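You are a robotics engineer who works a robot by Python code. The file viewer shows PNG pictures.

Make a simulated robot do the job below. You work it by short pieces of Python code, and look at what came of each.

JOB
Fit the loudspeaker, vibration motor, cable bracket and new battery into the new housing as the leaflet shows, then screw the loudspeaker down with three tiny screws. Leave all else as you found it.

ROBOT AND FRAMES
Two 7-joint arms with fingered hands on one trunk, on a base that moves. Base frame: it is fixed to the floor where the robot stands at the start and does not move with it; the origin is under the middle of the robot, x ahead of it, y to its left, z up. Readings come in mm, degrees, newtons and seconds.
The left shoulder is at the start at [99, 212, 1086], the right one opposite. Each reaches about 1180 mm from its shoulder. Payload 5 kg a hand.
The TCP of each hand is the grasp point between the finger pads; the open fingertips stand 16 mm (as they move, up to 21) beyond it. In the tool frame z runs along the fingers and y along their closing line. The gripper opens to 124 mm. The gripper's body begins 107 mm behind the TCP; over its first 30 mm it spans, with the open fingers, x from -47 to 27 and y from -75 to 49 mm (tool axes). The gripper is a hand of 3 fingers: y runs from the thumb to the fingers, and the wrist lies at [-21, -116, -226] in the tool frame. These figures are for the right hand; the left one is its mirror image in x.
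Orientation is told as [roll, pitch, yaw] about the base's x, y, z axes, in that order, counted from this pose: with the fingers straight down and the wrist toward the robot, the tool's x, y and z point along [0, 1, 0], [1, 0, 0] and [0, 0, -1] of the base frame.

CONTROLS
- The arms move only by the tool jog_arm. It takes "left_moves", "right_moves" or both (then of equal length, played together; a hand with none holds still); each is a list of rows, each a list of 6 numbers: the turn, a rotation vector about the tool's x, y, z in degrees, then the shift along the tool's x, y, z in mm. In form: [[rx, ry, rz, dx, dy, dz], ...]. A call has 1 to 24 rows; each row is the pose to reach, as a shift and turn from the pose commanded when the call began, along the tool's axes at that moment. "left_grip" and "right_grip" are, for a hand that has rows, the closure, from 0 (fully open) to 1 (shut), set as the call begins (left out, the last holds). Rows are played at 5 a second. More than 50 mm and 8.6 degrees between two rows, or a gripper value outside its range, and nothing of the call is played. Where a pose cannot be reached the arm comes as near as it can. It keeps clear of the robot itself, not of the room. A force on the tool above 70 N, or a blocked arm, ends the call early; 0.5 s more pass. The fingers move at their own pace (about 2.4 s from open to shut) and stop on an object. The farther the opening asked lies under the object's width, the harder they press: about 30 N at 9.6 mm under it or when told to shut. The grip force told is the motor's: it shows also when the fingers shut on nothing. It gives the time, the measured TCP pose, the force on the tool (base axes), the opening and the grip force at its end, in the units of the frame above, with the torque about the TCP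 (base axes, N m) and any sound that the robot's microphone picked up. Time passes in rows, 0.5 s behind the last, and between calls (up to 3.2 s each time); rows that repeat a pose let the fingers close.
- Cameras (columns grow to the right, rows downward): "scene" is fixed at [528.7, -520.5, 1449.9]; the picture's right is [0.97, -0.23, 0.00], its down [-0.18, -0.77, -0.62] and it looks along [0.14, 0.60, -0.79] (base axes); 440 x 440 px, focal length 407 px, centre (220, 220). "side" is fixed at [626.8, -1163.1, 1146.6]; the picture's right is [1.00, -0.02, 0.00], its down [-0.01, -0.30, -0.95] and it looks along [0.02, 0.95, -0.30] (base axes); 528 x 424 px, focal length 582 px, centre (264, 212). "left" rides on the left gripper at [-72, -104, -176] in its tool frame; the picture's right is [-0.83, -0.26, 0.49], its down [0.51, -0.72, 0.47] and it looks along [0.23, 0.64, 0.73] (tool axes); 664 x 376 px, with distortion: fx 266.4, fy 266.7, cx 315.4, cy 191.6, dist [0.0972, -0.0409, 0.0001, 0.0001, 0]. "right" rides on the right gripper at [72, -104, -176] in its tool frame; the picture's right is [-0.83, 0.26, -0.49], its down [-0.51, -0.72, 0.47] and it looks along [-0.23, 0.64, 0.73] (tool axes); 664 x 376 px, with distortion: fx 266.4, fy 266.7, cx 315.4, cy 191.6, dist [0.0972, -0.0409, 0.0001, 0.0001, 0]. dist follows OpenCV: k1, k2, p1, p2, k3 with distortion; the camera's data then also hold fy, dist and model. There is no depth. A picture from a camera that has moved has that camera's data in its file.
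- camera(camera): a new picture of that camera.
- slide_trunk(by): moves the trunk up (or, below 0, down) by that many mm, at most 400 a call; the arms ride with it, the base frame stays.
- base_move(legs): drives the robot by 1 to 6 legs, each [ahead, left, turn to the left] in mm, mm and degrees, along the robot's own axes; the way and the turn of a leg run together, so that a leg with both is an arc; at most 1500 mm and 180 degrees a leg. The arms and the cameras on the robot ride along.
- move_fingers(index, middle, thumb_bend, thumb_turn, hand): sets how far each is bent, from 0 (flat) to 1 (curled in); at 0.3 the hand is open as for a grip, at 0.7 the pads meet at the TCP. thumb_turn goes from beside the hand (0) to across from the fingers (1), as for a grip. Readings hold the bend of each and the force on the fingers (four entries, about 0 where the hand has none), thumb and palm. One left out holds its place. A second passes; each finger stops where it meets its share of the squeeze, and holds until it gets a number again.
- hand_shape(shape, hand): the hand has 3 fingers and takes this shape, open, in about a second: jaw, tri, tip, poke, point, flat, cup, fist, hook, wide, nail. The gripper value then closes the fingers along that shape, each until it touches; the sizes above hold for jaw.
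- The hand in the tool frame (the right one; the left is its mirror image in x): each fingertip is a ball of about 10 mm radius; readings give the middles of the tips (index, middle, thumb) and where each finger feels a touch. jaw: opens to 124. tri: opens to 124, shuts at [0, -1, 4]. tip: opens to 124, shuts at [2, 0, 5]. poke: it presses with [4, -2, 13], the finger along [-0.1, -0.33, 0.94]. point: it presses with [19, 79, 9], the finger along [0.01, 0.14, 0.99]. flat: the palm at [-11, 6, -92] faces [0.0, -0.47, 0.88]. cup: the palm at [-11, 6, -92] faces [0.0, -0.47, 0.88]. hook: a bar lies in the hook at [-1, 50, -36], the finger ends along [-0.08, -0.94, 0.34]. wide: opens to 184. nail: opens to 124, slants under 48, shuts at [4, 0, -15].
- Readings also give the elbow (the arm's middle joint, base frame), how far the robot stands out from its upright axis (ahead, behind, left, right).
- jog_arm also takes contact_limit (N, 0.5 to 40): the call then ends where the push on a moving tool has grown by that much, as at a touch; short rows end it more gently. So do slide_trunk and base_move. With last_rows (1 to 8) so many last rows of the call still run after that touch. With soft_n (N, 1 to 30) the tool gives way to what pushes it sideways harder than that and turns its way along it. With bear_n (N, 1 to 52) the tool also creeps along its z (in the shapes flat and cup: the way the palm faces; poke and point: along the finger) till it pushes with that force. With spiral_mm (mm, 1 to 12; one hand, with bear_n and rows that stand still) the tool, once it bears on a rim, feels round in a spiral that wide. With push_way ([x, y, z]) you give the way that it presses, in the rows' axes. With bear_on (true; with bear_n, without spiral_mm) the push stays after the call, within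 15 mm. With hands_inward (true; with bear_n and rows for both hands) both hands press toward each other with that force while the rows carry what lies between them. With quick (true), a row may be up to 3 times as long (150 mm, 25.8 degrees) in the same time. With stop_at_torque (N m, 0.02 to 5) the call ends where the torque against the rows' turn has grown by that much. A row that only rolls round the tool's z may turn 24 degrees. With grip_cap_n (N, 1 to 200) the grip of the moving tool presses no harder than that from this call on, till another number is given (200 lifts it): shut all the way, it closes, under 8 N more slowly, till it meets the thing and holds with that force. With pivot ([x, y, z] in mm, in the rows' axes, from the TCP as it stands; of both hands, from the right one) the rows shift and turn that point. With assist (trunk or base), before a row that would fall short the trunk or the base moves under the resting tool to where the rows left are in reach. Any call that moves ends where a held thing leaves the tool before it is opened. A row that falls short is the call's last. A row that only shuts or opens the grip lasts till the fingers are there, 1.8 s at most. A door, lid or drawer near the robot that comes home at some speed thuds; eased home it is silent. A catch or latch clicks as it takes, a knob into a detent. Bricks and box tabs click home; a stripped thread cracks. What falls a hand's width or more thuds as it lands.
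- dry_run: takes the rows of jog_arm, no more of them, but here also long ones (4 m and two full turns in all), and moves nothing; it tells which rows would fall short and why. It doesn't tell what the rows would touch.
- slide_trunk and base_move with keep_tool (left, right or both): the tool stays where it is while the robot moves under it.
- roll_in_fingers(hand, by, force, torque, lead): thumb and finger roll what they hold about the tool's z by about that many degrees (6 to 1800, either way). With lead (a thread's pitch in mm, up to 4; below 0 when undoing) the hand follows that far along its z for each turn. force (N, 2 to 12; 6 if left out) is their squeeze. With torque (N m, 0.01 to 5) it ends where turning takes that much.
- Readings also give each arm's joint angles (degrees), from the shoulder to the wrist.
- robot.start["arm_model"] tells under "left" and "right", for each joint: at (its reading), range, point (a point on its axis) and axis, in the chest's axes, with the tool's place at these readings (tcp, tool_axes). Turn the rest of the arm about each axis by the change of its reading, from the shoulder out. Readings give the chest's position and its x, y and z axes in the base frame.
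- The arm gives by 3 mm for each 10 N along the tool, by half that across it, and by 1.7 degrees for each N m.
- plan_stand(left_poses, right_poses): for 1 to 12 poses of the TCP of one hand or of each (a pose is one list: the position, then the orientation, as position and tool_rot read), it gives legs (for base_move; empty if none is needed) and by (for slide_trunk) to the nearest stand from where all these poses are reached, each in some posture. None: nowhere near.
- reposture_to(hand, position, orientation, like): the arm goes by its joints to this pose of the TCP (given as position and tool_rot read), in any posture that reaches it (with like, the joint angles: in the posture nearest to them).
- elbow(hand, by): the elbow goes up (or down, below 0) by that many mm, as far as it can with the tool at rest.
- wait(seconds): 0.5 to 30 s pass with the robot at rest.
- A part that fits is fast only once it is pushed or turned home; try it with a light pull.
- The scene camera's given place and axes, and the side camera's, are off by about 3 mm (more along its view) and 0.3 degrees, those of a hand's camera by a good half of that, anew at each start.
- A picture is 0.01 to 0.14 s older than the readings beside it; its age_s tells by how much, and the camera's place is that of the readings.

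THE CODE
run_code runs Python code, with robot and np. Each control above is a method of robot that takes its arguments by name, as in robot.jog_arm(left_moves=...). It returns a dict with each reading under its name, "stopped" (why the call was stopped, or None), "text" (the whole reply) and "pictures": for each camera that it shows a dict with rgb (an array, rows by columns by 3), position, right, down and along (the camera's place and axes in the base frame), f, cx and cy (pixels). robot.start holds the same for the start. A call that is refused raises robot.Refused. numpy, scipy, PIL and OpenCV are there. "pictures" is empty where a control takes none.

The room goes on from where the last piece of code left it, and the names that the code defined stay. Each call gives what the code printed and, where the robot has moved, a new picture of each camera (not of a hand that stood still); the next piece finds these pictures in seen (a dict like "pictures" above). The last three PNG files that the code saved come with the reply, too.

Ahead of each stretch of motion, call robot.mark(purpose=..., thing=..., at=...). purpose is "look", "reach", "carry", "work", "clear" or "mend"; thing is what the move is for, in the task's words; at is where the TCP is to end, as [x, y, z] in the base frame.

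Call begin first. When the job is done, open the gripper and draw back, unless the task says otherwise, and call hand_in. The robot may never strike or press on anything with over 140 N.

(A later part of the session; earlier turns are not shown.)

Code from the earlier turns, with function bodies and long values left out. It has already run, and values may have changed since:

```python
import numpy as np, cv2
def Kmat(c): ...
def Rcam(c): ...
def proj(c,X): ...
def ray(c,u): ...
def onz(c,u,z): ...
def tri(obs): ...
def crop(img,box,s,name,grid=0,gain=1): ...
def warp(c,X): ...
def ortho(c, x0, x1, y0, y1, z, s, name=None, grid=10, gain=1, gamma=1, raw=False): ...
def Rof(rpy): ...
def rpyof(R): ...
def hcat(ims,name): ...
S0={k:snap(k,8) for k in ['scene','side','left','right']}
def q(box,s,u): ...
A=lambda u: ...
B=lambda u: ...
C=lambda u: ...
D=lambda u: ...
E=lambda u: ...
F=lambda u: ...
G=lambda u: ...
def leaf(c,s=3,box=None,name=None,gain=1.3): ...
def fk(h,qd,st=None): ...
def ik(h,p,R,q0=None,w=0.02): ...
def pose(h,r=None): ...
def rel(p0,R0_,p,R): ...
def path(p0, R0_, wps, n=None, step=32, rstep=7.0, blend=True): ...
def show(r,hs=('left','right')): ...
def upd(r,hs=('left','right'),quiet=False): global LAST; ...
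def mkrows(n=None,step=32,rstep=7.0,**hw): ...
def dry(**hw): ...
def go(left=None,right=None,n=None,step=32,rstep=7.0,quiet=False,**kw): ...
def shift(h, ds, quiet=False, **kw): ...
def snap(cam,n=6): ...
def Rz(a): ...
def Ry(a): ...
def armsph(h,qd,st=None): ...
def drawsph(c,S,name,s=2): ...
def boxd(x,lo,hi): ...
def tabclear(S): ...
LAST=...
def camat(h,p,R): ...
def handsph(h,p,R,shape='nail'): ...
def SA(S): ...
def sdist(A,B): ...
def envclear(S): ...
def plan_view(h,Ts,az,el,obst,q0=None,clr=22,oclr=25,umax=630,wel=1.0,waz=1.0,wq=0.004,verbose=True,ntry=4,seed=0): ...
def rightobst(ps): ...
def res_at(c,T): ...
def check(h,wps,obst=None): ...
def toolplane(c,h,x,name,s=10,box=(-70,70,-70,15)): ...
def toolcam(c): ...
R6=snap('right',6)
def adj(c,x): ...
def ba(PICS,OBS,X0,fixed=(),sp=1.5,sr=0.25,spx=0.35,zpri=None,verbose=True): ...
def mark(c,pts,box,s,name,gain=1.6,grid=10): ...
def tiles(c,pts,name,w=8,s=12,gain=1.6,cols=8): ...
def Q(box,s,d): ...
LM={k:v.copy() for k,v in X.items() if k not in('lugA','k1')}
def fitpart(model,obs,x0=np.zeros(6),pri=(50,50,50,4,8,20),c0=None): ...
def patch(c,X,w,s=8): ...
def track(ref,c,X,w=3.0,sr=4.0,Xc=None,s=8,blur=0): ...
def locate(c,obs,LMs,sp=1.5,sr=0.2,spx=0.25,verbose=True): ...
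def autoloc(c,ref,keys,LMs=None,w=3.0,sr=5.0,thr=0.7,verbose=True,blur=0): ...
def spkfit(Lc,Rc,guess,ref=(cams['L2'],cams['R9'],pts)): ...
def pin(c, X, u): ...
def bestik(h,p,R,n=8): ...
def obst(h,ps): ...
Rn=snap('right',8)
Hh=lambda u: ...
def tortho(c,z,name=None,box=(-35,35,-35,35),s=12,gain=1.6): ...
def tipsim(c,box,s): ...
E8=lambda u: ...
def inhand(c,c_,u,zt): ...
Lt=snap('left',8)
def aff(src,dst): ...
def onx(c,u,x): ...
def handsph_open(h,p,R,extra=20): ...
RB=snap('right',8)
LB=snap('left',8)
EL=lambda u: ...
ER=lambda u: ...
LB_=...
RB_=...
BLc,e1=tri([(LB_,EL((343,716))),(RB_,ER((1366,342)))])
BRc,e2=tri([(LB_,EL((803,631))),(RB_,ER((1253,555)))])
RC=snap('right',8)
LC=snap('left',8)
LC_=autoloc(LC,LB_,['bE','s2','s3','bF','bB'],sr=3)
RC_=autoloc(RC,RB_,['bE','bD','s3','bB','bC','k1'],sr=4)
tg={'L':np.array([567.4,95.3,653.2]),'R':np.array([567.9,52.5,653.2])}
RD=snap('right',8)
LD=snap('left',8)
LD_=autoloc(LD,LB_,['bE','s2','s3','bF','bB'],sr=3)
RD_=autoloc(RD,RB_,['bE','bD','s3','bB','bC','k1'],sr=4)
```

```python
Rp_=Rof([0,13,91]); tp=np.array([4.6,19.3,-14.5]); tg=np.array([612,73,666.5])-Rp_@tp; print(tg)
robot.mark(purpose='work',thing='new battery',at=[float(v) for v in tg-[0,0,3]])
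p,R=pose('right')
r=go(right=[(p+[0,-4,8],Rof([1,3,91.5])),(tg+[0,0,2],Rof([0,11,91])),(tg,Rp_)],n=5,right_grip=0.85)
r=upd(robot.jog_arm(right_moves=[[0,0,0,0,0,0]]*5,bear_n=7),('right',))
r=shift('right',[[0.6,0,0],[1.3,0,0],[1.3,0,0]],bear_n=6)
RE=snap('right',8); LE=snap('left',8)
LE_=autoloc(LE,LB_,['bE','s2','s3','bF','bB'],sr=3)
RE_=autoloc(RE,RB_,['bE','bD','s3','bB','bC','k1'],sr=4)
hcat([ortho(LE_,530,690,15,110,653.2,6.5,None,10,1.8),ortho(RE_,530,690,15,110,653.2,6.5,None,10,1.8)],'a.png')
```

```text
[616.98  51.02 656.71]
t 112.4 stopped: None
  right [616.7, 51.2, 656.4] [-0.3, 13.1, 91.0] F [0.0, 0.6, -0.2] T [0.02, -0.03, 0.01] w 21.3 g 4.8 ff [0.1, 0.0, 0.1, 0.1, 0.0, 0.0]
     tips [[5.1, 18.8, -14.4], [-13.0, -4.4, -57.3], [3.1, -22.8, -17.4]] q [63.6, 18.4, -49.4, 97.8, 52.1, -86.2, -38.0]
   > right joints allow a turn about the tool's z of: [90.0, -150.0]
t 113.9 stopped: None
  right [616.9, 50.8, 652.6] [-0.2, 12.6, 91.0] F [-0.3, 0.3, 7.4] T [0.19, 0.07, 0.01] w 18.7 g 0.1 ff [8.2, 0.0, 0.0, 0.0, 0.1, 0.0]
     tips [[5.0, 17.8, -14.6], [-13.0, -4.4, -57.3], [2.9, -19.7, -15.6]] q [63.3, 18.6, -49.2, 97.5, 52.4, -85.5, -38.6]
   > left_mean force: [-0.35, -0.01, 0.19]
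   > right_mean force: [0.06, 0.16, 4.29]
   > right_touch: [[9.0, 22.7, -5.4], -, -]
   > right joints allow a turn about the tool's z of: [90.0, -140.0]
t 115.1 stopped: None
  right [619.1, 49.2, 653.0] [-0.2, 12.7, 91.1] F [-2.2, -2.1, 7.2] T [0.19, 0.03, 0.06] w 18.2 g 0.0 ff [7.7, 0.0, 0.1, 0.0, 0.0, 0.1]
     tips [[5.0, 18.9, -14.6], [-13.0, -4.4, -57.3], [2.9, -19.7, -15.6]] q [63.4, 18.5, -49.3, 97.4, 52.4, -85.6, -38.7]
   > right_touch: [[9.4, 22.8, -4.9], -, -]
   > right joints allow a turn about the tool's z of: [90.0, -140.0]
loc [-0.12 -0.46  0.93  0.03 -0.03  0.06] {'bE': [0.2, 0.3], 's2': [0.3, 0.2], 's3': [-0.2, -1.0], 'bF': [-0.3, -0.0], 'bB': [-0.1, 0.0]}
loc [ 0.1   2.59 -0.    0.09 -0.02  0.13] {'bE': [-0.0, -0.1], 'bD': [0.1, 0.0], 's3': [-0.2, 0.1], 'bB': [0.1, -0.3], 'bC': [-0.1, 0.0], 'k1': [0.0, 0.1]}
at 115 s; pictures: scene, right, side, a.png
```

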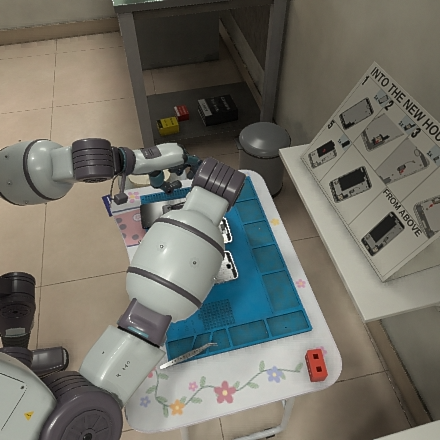

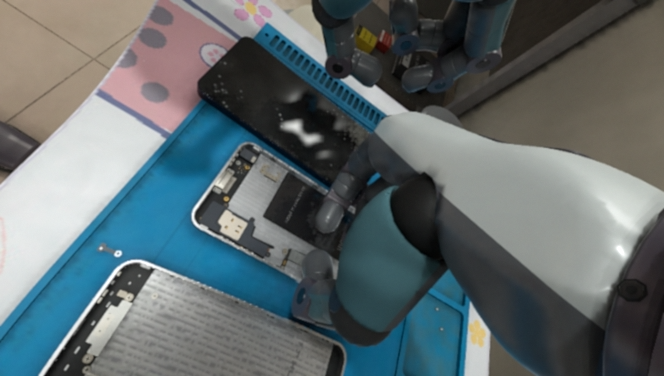

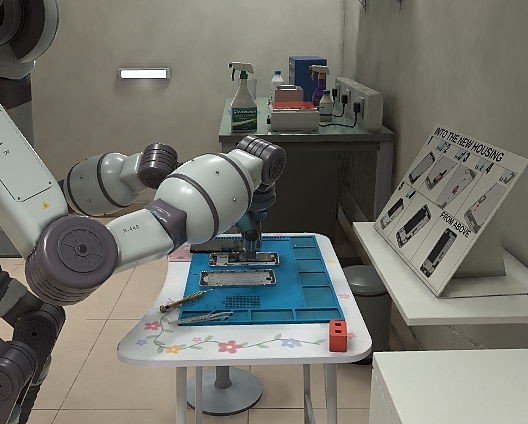

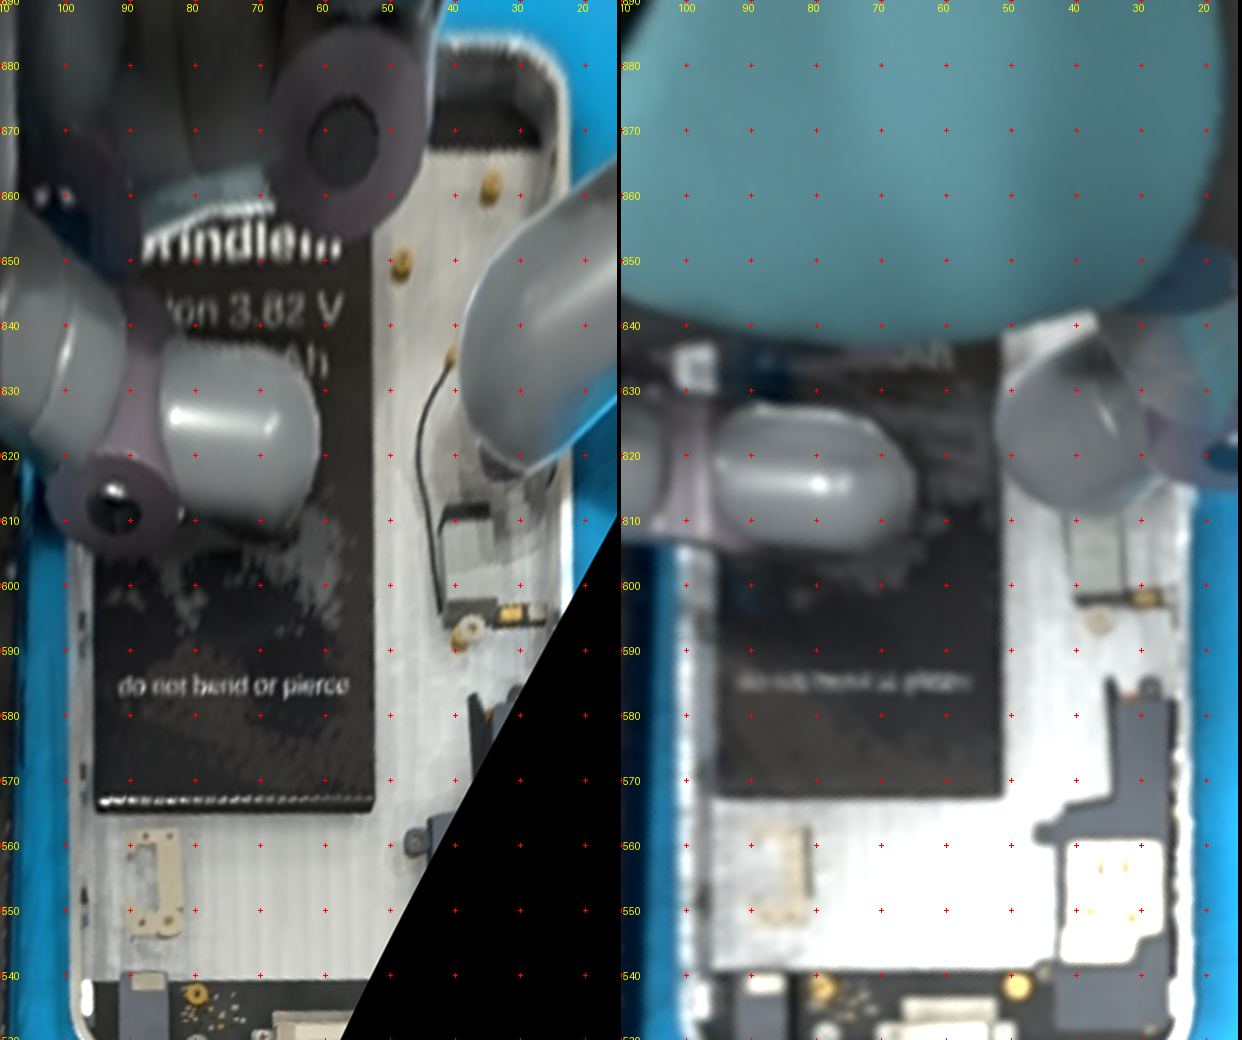

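```python
p,R=pose('right')
robot.mark(purpose='work',thing='vibration motor',at=[612,15,653])
r=shift('right',[[-1,-3,5],[-3,-18,7],[-6,-33,5],[-6.5,-35.5,2]],quiet=True)
r=upd(robot.jog_arm(right_moves=[[0,0,0,0,0,0]]*5,bear_n=3.5),('right',))
LF=snap('left',8); LF_=autoloc(LF,LE_,['bE','s2','s3','bF','bB'],sr=3)
r=shift('right',[[-0.5,0.6,0],[-1,1.3,0],[-1,1.3,0]],bear_n=3.5)
LG=snap('left',8); LG_=autoloc(LG,LE_,['bE','s2','s3','bF','bB'],sr=3)
hcat([mark(c,{'g':LM['bG']+[0,0,.5]},(605,195,664,245),9,None,1.4) for c in (LE_,LF_,LG_)],'a.png')
```

```text
t 118.2 stopped: None
  right [611.9, 14.3, 653.1] [-0.2, 12.9, 91.0] F [0.1, -0.4, 4.0] T [0.12, 0.08, -0.01] w 17.9 g 0.1 ff [3.9, 0.0, 0.0, 0.0, 0.1, 0.0]
     tips [[5.5, 19.0, -13.2], [-13.0, -4.0, -56.5], [2.9, -19.7, -15.6]] q [62.1, 22.1, -47.9, 100.2, 53.9, -85.9, -39.6]
   > left_mean force: [0.2, -0.08, 0.2]
   > right_mean force: [0.04, 0.5, 3.53]
   > right_touch: [[9.6, 23.5, -5.2], -, -]
   > right joints allow a turn about the tool's z of: [100.0, -150.0]
loc [-0.18 -0.23  1.09 -0.02 -0.03  0.01] {'bE': [-0.0, -0.1], 's2': [-0.1, -0.1], 's3': [0.1, 0.4], 'bF': [-0.0, -0.1], 'bB': [0.0, 0.0]}
t 119.6 stopped: None
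  right [610.4, 14.6, 653.3] [-0.1, 12.8, 91.0] F [0.1, 1.0, 5.8] T [0.14, 0.02, -0.03] w 18.8 g 0.1 ff [5.7, 0.1, 0.0, 0.0, 0.0, 0.1]
     tips [[5.5, 19.0, -13.2], [-13.0, -4.0, -56.5], [3.7, -19.9, -17.1]] q [62.0, 22.1, -47.9, 100.2, 53.9, -85.8, -39.5]
   > right_touch: [[9.2, 23.8, -4.8], -, -]
   > right joints allow a turn about the tool's z of: [100.0, -150.0]
loc [-0.12 -0.12  1.09 -0.01 -0.03 -0.  ] {'bE': [-0.1, -0.1], 's2': [-0.1, -0.1], 's3': [0.1, 0.2], 'bF': [-0.0, -0.1], 'bB': [0.0, 0.0]}
at 120 s; pictures: scene, right, side, a.png
```

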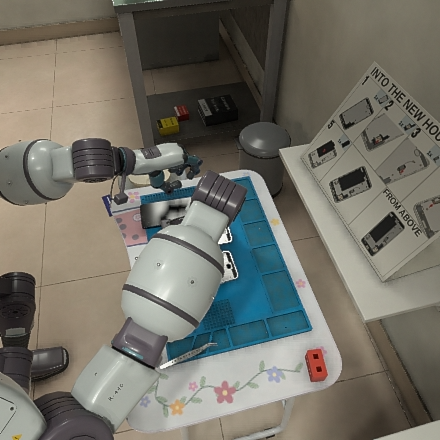

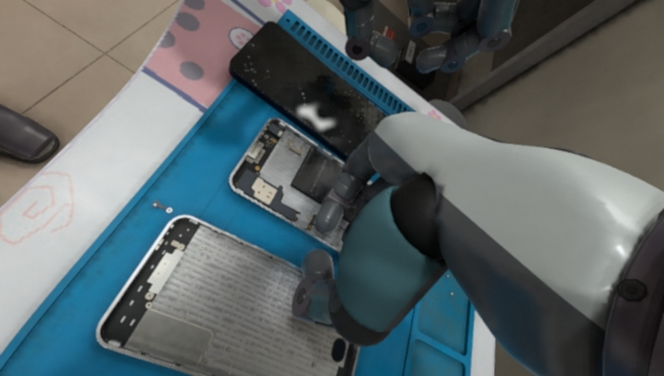

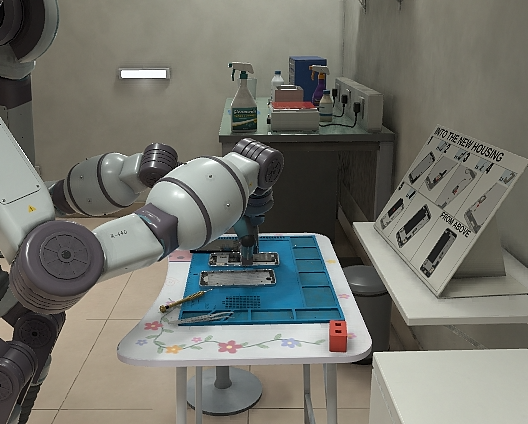

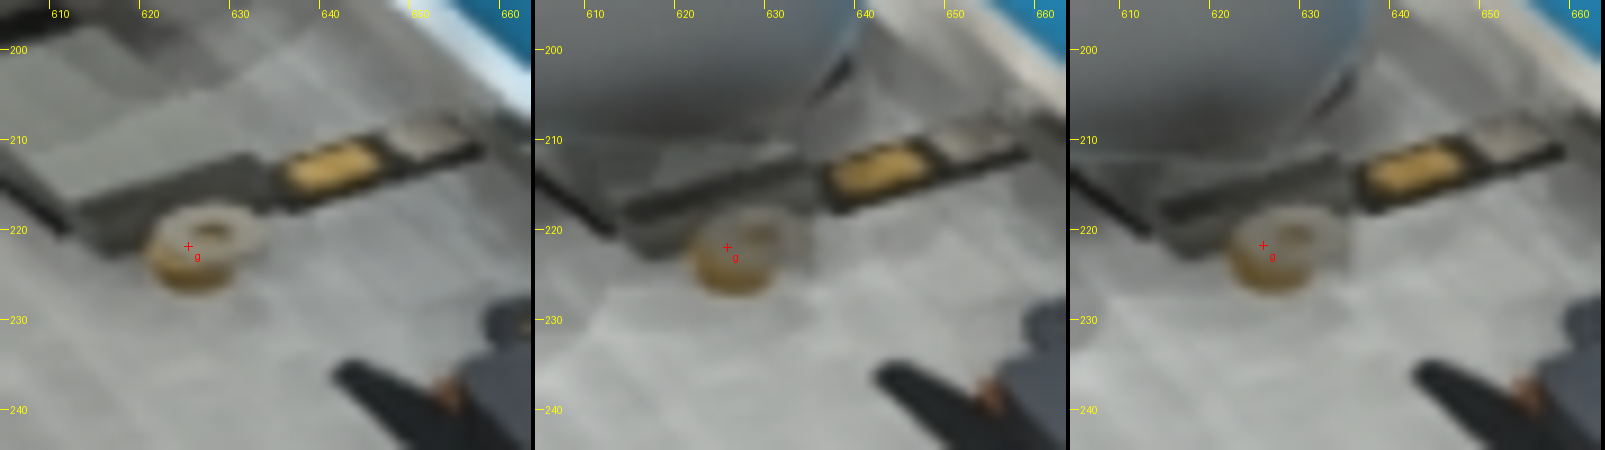

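```python
r=shift('right',[[-0.5,0.9,0],[-1,1.8,0],[-1,1.8,0]],bear_n=3.5)
LH=snap('left',8); LH_=autoloc(LH,LE_,['bE','s2','s3','bF','bB'],sr=3)
hcat([mark(c,{'g':LM['bG']+[0,0,.5]},(595,185,664,245),11,None,1.6) for c in (LG_,LH_)],'a.png')
```

```text
t 121.0 stopped: None
  right [610.3, 16.7, 653.9] [-0.1, 12.9, 91.0] F [0.2, -0.2, 4.8] T [0.15, 0.03, -0.02] w 18.5 g 0.1 ff [4.5, 0.0, 0.1, 0.1, 0.0, 0.0]
     tips [[5.5, 19.0, -13.2], [-13.0, -4.0, -56.5], [3.7, -19.9, -17.1]] q [62.0, 22.0, -48.1, 100.3, 53.7, -85.9, -39.3]
   > right_touch: [[9.8, 23.7, -5.2], -, -]
   > right joints allow a turn about the tool's z of: [100.0, -150.0]
loc [-0.21 -0.33  1.06 -0.01 -0.04  0.02] {'bE': [-0.0, -0.1], 's2': [-0.1, -0.1], 's3': [0.2, 0.5], 'bF': [-0.0, -0.2], 'bB': [0.0, 0.0]}
at 122 s; pictures: scene, side, a.png
```

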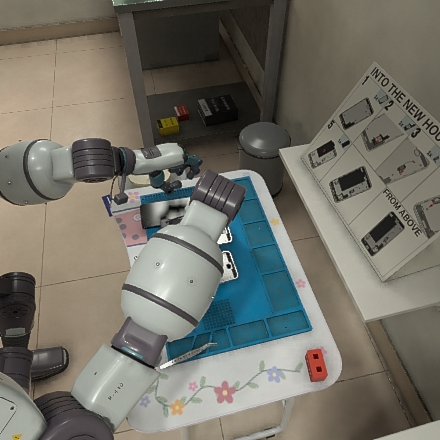

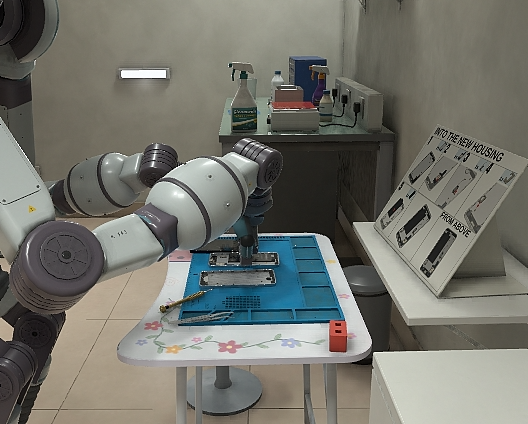

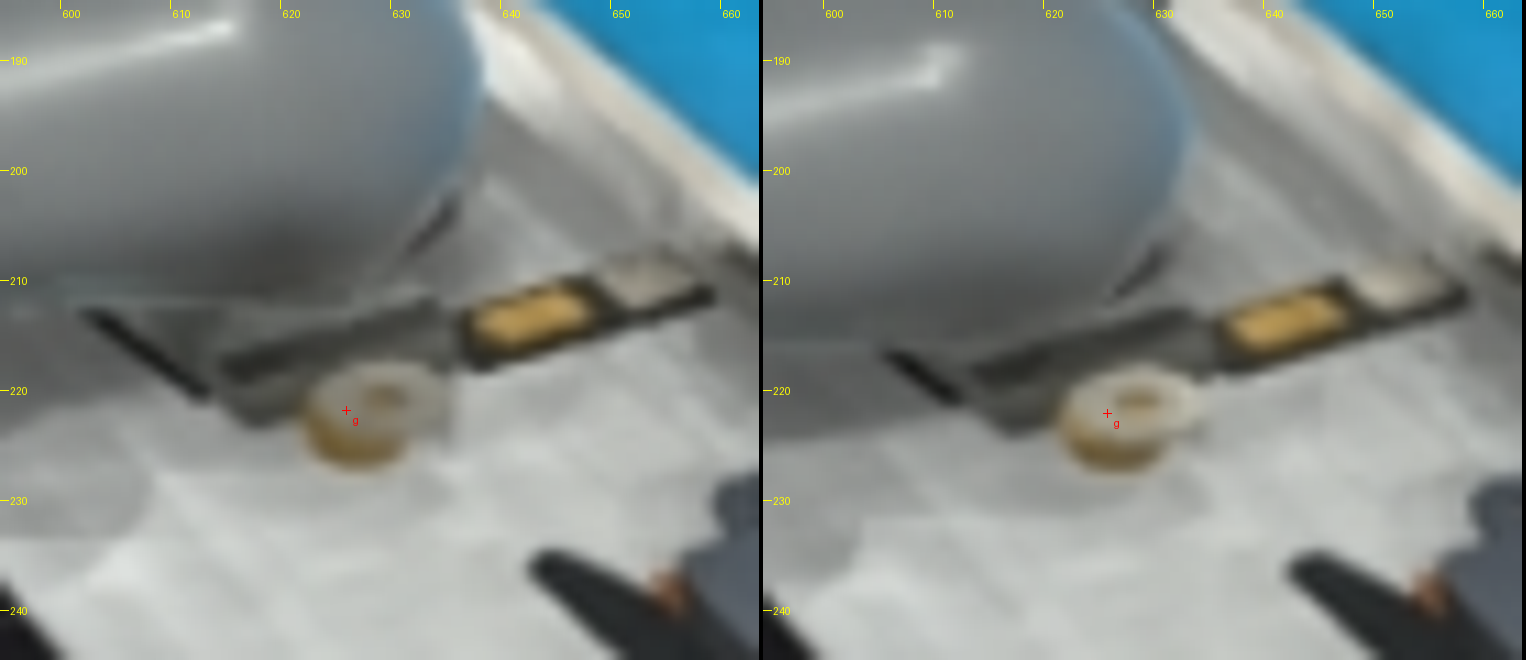

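```python
hcat([ortho(c,435,565,-200,-80,652,6.5,None,10,1.2) for c in (R6,Rn)],'a.png')
hcat([crop(S0['right']['rgb'],(250,212,314,272),12,None,10,1.2),crop(Lt['rgb'],(80,35,140,95),12,None,10,1.2)],'b.png')
crop(R6['rgb'],(0,120,230,210),8,'c.png',10,1.2)
```

```text
at 122 s; pictures: a.png, b.png, c.png
```

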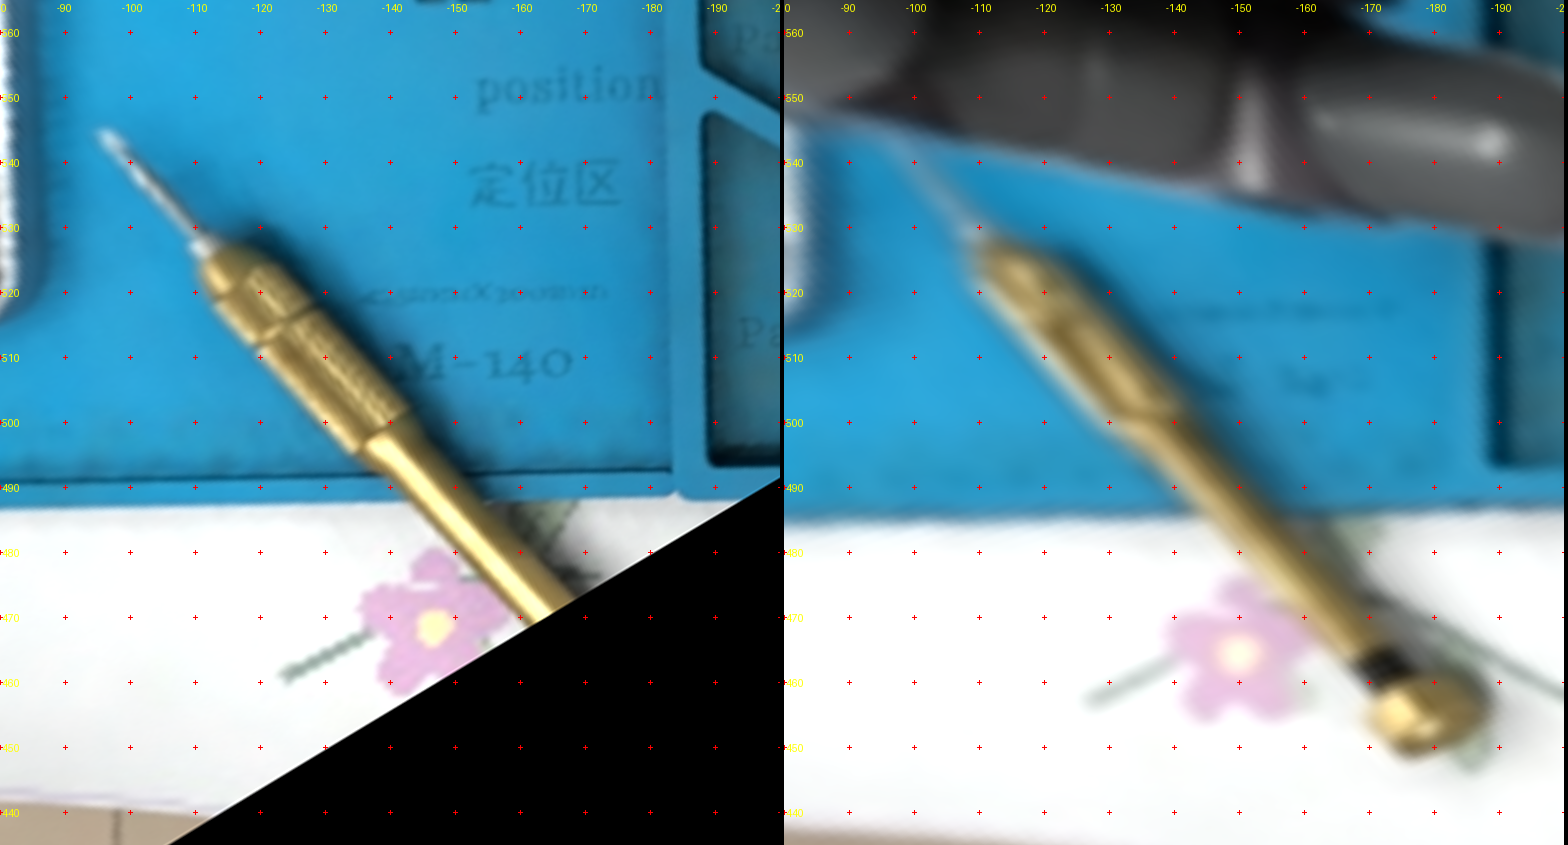

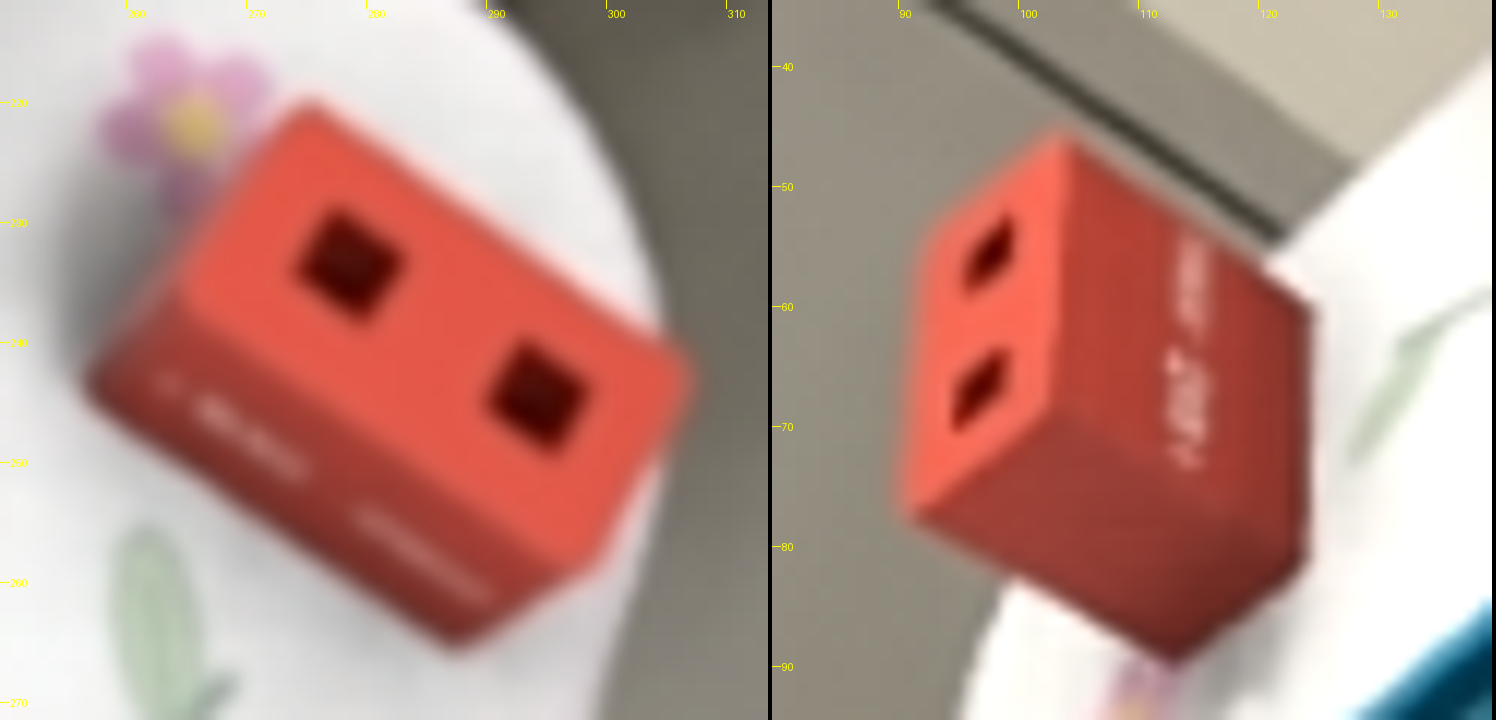

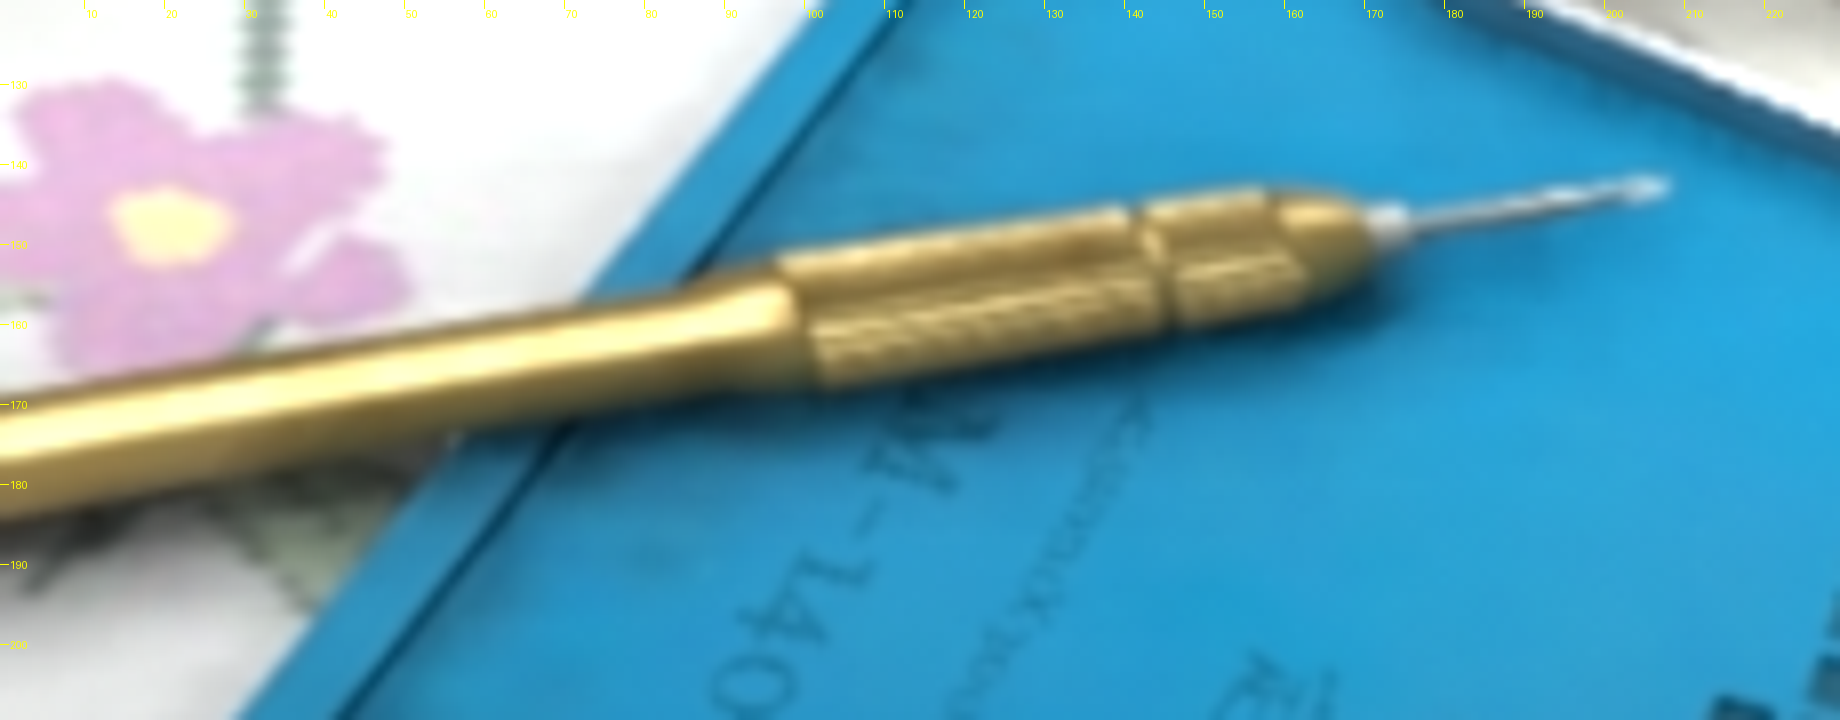

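```python
robot.mark(purpose='reach',thing='screwdriver',at=[471,-165,660])
p,R=pose('right')
wr=[(np.array([570,-50,700.]),Rof([0,5,105])),(np.array([471,-164.5,695.]),Rof([0,0,133]))]
check('right',wr); dry(right=wr+[(np.array([471,-164.5,658.]),Rof([0,0,133]))])
r=shift('right',[[0,-1,5],[0,-4,18],[-3,-10,32]],quiet=True)
r=upd(robot.hand_shape(shape='tip',hand='right'),('right',))
r=go(right=wr,right_grip=0.8)
RI=snap('right',8); SD5=snap('side',4)
hcat([tortho(RI,41.7,None,(-110,45,-45,55),5.5,1.3),tipsim(RI,(230,170,400,340),5)],'a.png')
crop(SD5['rgb'],(130,230,240,330),9,'b.png',10,1.2)
```

```text
ikerr,arm-env,hand-env,other: [(0, 111, 9, 84), (0, 124, 23, 88), (0, 136, 36, 79), (0, 144, 43, 77), (0, 151, 44, 84), (0, 153, 44, 98), (0, 155, 43, 118), (0, 157, 43, 139), (0, 159, 42, 162)] [ 53.2   44.85 -40.15 114.87  86.17 -95.52 -81.94]
10 rows: every row is in reach
right fingertips at the last pose, as now bent (base frame): [[454.0, -153.0, 671.0], [483.0, -159.0, 712.0], [482.0, -181.0, 672.0]]
t 124.2 stopped: None
  right [605.8, 5.3, 684.6] [-0.2, 13.1, 91.0] F [-0.4, -0.6, -0.1] T [0.01, 0.0, 0.01] w 112.8 g 0.0 ff [0.0, 0.0, 0.1, 0.0, 0.0, 0.0]
     tips [[0.3, 68.2, 3.8], [-13.0, -4.0, -56.5], [2.1, -68.4, 2.8]] q [62.9, 23.2, -47.0, 103.6, 55.2, -88.6, -37.6]
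t 126.5 stopped: None
  right [471.7, -163.0, 694.4] [0.0, -0.1, 133.1] F [0.1, -0.1, 1.0] T [0.01, -0.02, -0.03] w 27.2 g 0.1 ff [0.0, 0.0, 0.0, 0.0, 0.0, 0.0]
     tips [[2.1, 21.5, 5.3], [-12.3, -5.1, -57.1], [-0.6, -26.3, 4.2]] q [53.5, 45.0, -40.7, 114.7, 86.4, -94.9, -82.0]
   > right joints allow a turn about the tool's z of: [200.0, -160.0]
at 127 s; pictures: scene, right, side, a.png, b.png
```

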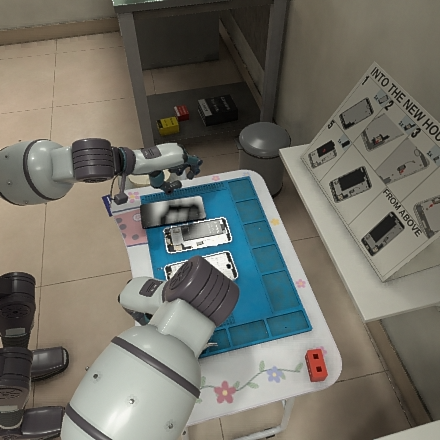

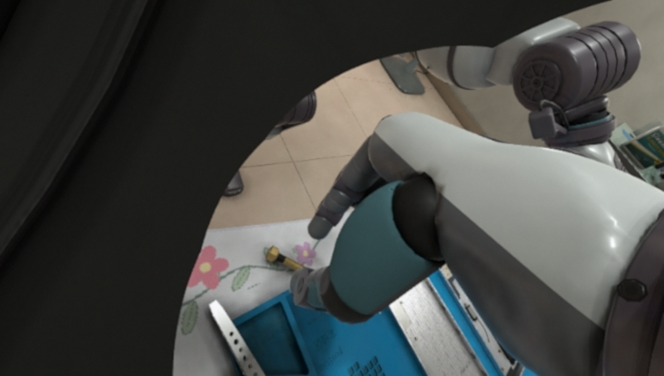

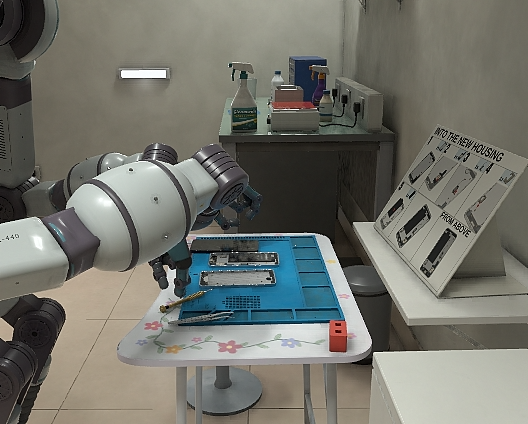

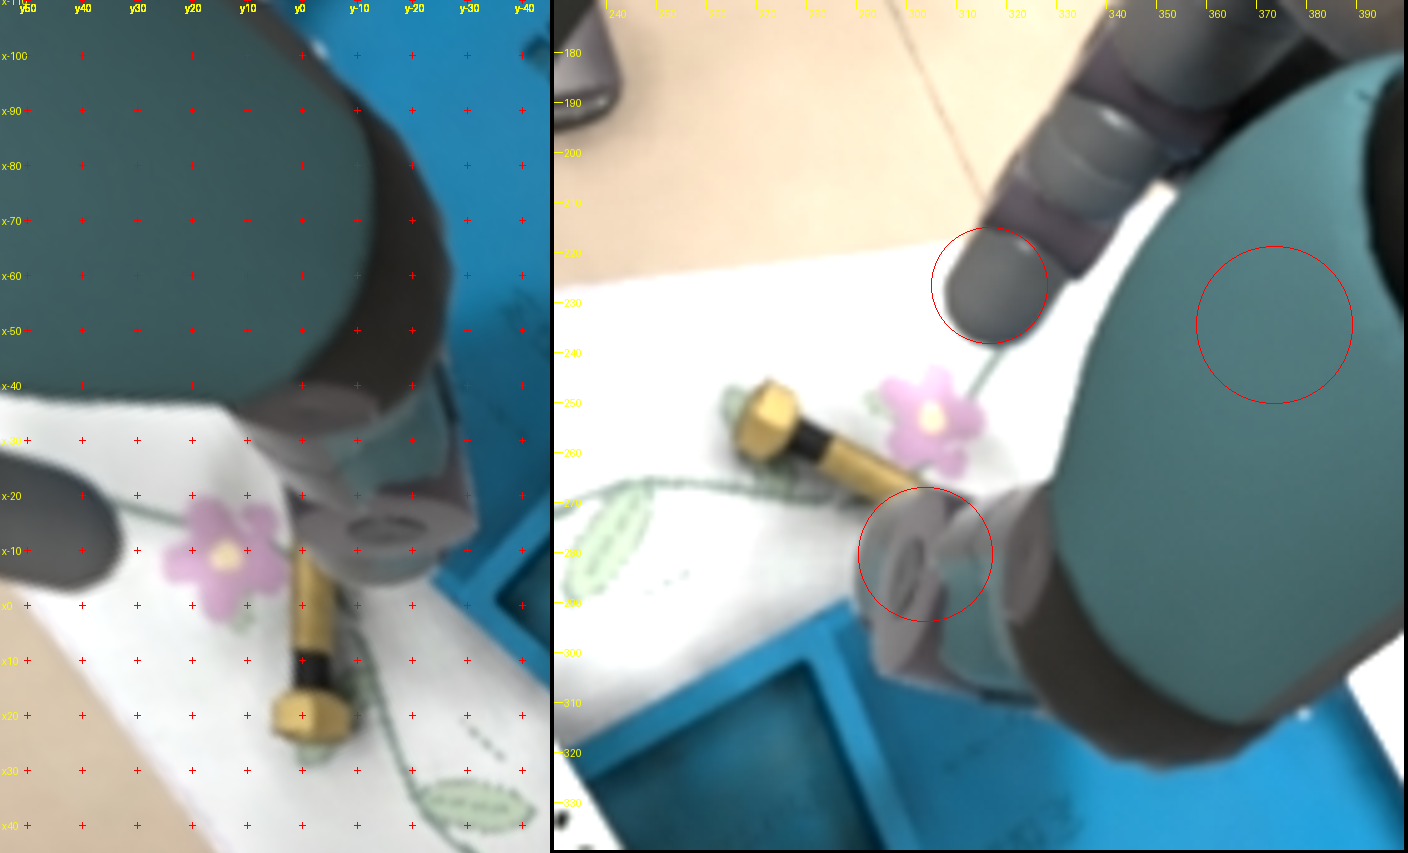

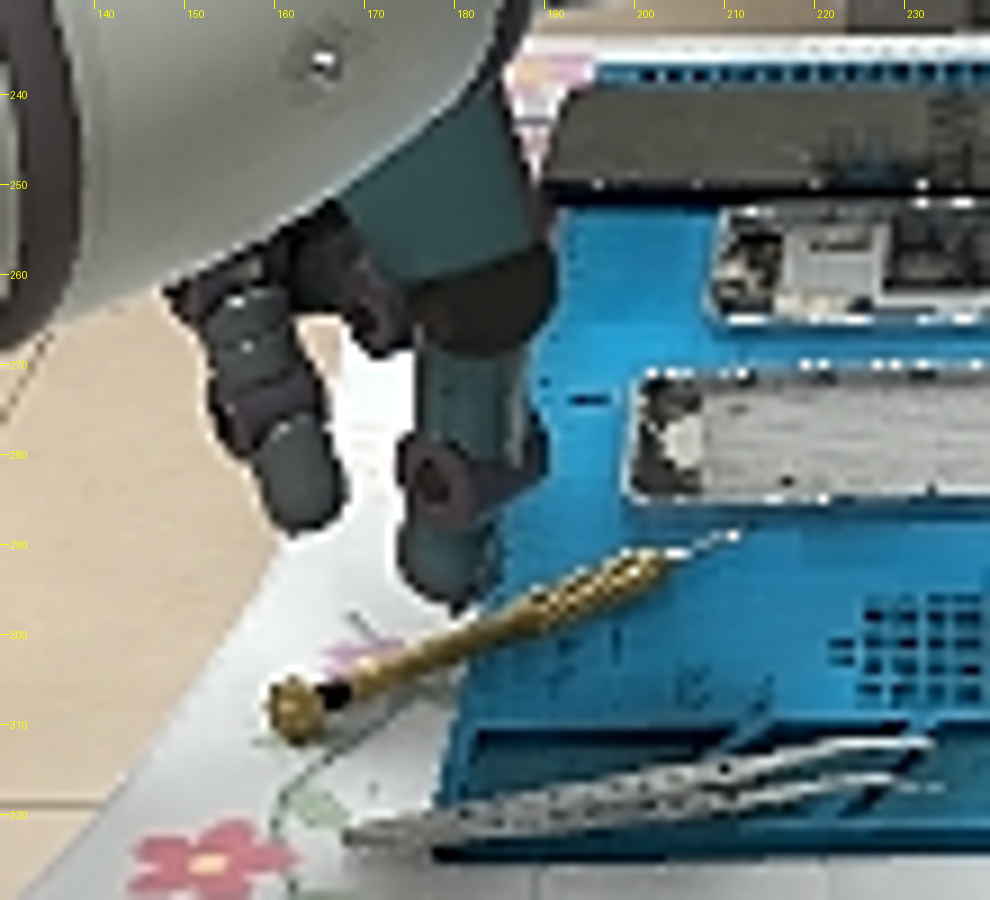

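```python
r=upd(robot.jog_arm(right_moves=[[0,0,0,1.5,-0.5,12],[0,0,0,3,-1,24]],right_grip=0.875),('right',))
r=shift('right',[[0,0,-1.5*i] for i in range(1,10)],contact_limit=2)
RJ=snap('right',6); SD5=snap('side',4)
hcat([tipsim(RJ,(250,190,370,320),7),crop(SD5['rgb'],(140,260,220,330),11,None,10,1.2)],'a.png')
```

```text
t 127.5 stopped: None
  right [471.4, -166.1, 670.7] [0.1, -0.1, 133.0] F [-0.3, 0.6, -1.2] T [-0.01, -0.02, -0.01] w 19.1 g 7.0 ff [0.0, 0.0, 0.0, 0.0, 0.0, 0.0]
     tips [[1.6, 15.7, 5.6], [-12.3, -5.1, -57.1], [0.1, -20.9, 3.0]] q [52.3, 44.9, -41.4, 112.9, 85.0, -93.7, -84.1]
   > right joints allow a turn about the tool's z of: [180.0, -160.0]
t 128.9 stopped: stopped in row 5 (right hand): the force on the tool changed by as much as was asked; the commanded pose now lies on the row's line, as far along as the tool got
  right [470.8, -165.8, 665.9] [0.1, -0.1, 133.0] F [0.0, 0.6, 0.0] T [0.01, -0.04, 0.02] w 15.8 g 0.1 ff [0.0, 0.1, 0.0, 0.0, 0.3, 0.0]
     tips [[1.7, 18.1, 5.0], [-12.1, -4.6, -57.2], [0.4, -19.1, 3.3]] q [52.1, 44.8, -41.6, 112.6, 84.7, -93.5, -84.5]
   > right joints allow a turn about the tool's z of: [180.0, -160.0]
   > stopped in row 5 (right hand): the force on the tool changed by as much as was asked; the commanded pose now lies on the row's line, as far along as the tool got
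at 129 s; pictures: scene, right, side, a.png
```

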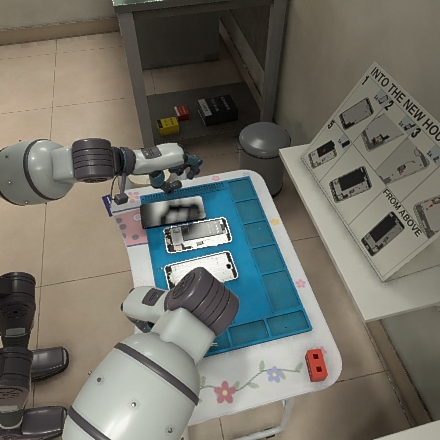

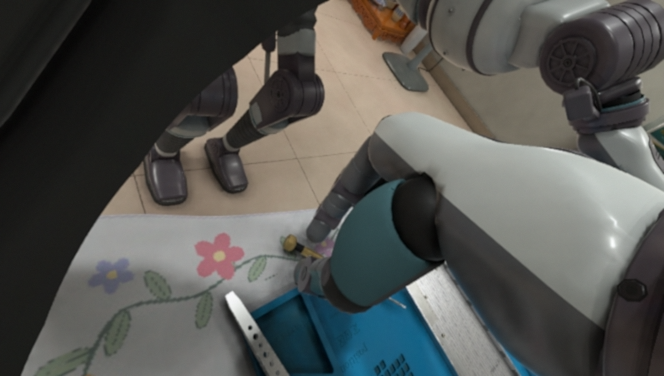

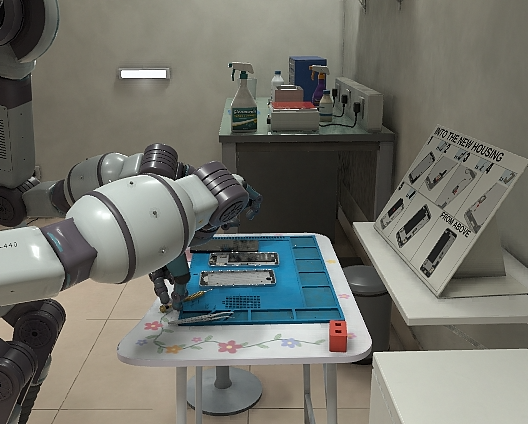

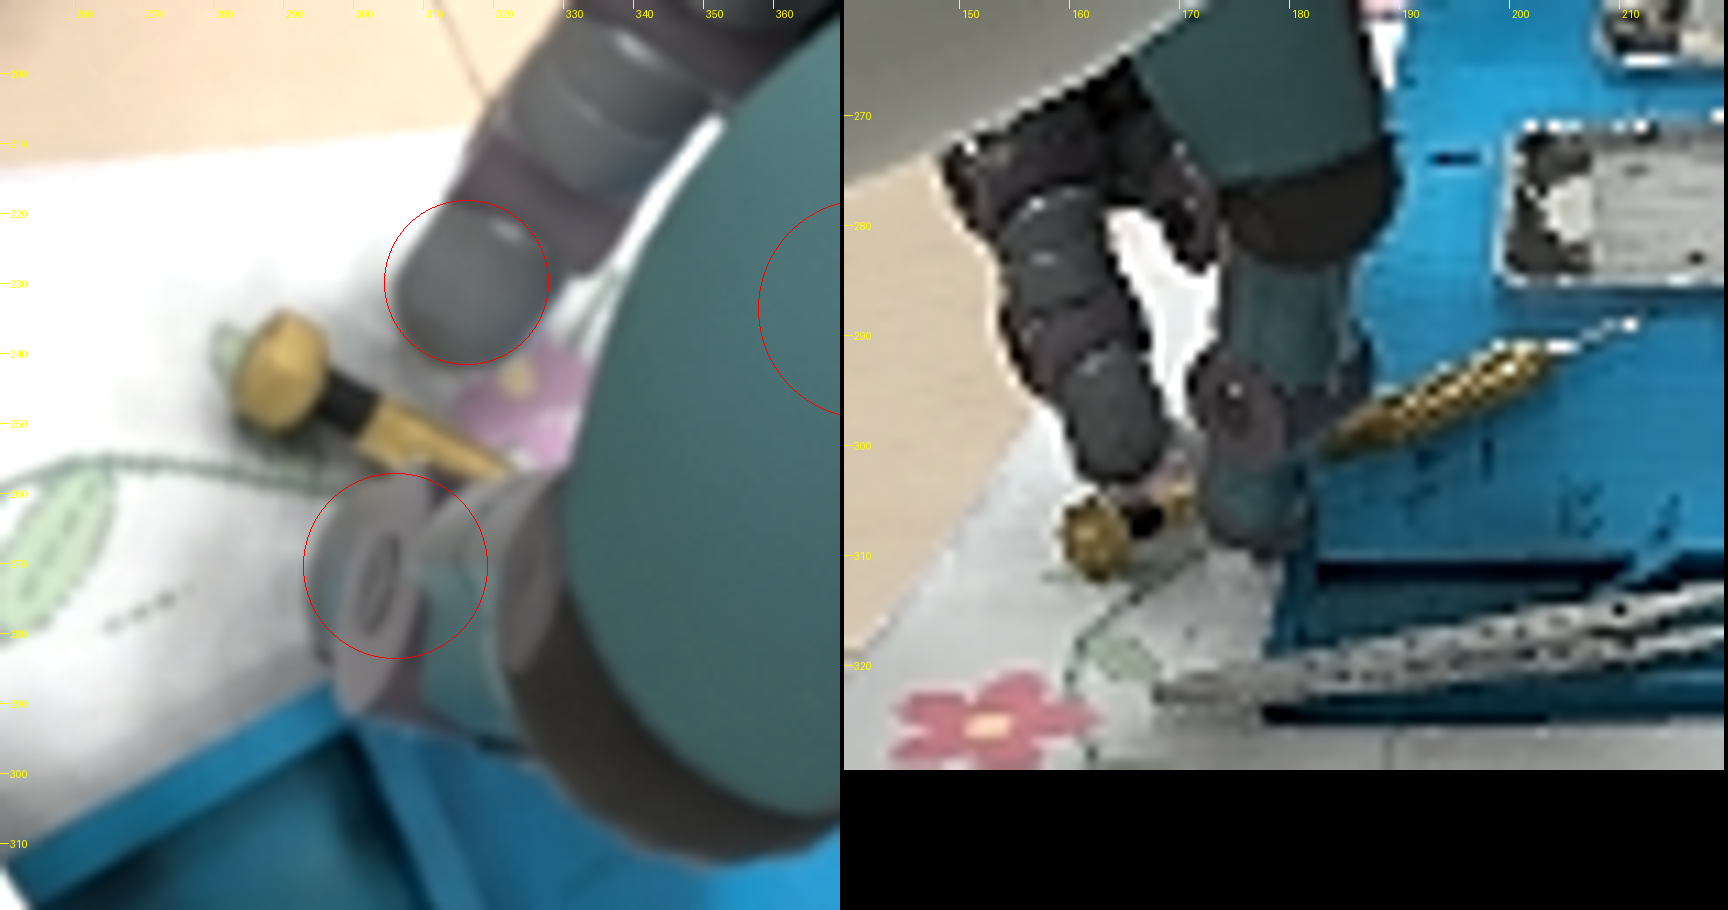

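```python
show(LAST)
cs=snap('scene',6); cd=snap('side',6); cr=snap('right',6)
crop(cs['rgb'],(0,0,440,440),2,'a.png',50,1.0)
crop(cd['rgb'],(80,100,400,424),3,'b.png',50,1.0)
crop(cr['rgb'],(0,0,664,376),2,'c.png',50,1.3)
```

```text
t 128.9 stopped: stopped in row 5 (right hand): the force on the tool changed by as much as was asked; the commanded pose now lies on the row's line, as far along as the tool got
  left [604.3, 205.4, 690.8] [2.2, -25.4, 15.6] F [0.2, -0.3, 0.3] T [0.0, 0.02, 0.01] w 17.9 g 0.0 ff [0.1, 0.1, 0.1, 0.1, 0.0, 0.0]
     tips [[-4.8, 19.2, -15.2], [12.6, -4.4, -57.3], [-2.6, -18.7, -17.3]] q [17.3, 12.9, -14.9, 126.8, -30.1, -60.7, 39.8]
  right [470.8, -165.8, 665.9] [0.1, -0.1, 133.0] F [0.0, 0.6, 0.0] T [0.01, -0.04, 0.02] w 15.8 g 0.1 ff [0.0, 0.1, 0.0, 0.0, 0.3, 0.0]
     tips [[1.7, 18.1, 5.0], [-12.1, -4.6, -57.2], [0.4, -19.1, 3.3]] q [52.1, 44.8, -41.6, 112.6, 84.7, -93.5, -84.5]
   > right joints allow a turn about the tool's z of: [180.0, -160.0]
   > stopped in row 5 (right hand): the force on the tool changed by as much as was asked; the commanded pose now lies on the row's line, as far along as the tool got
at 129 s; pictures: a.png, b.png, c.png
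```

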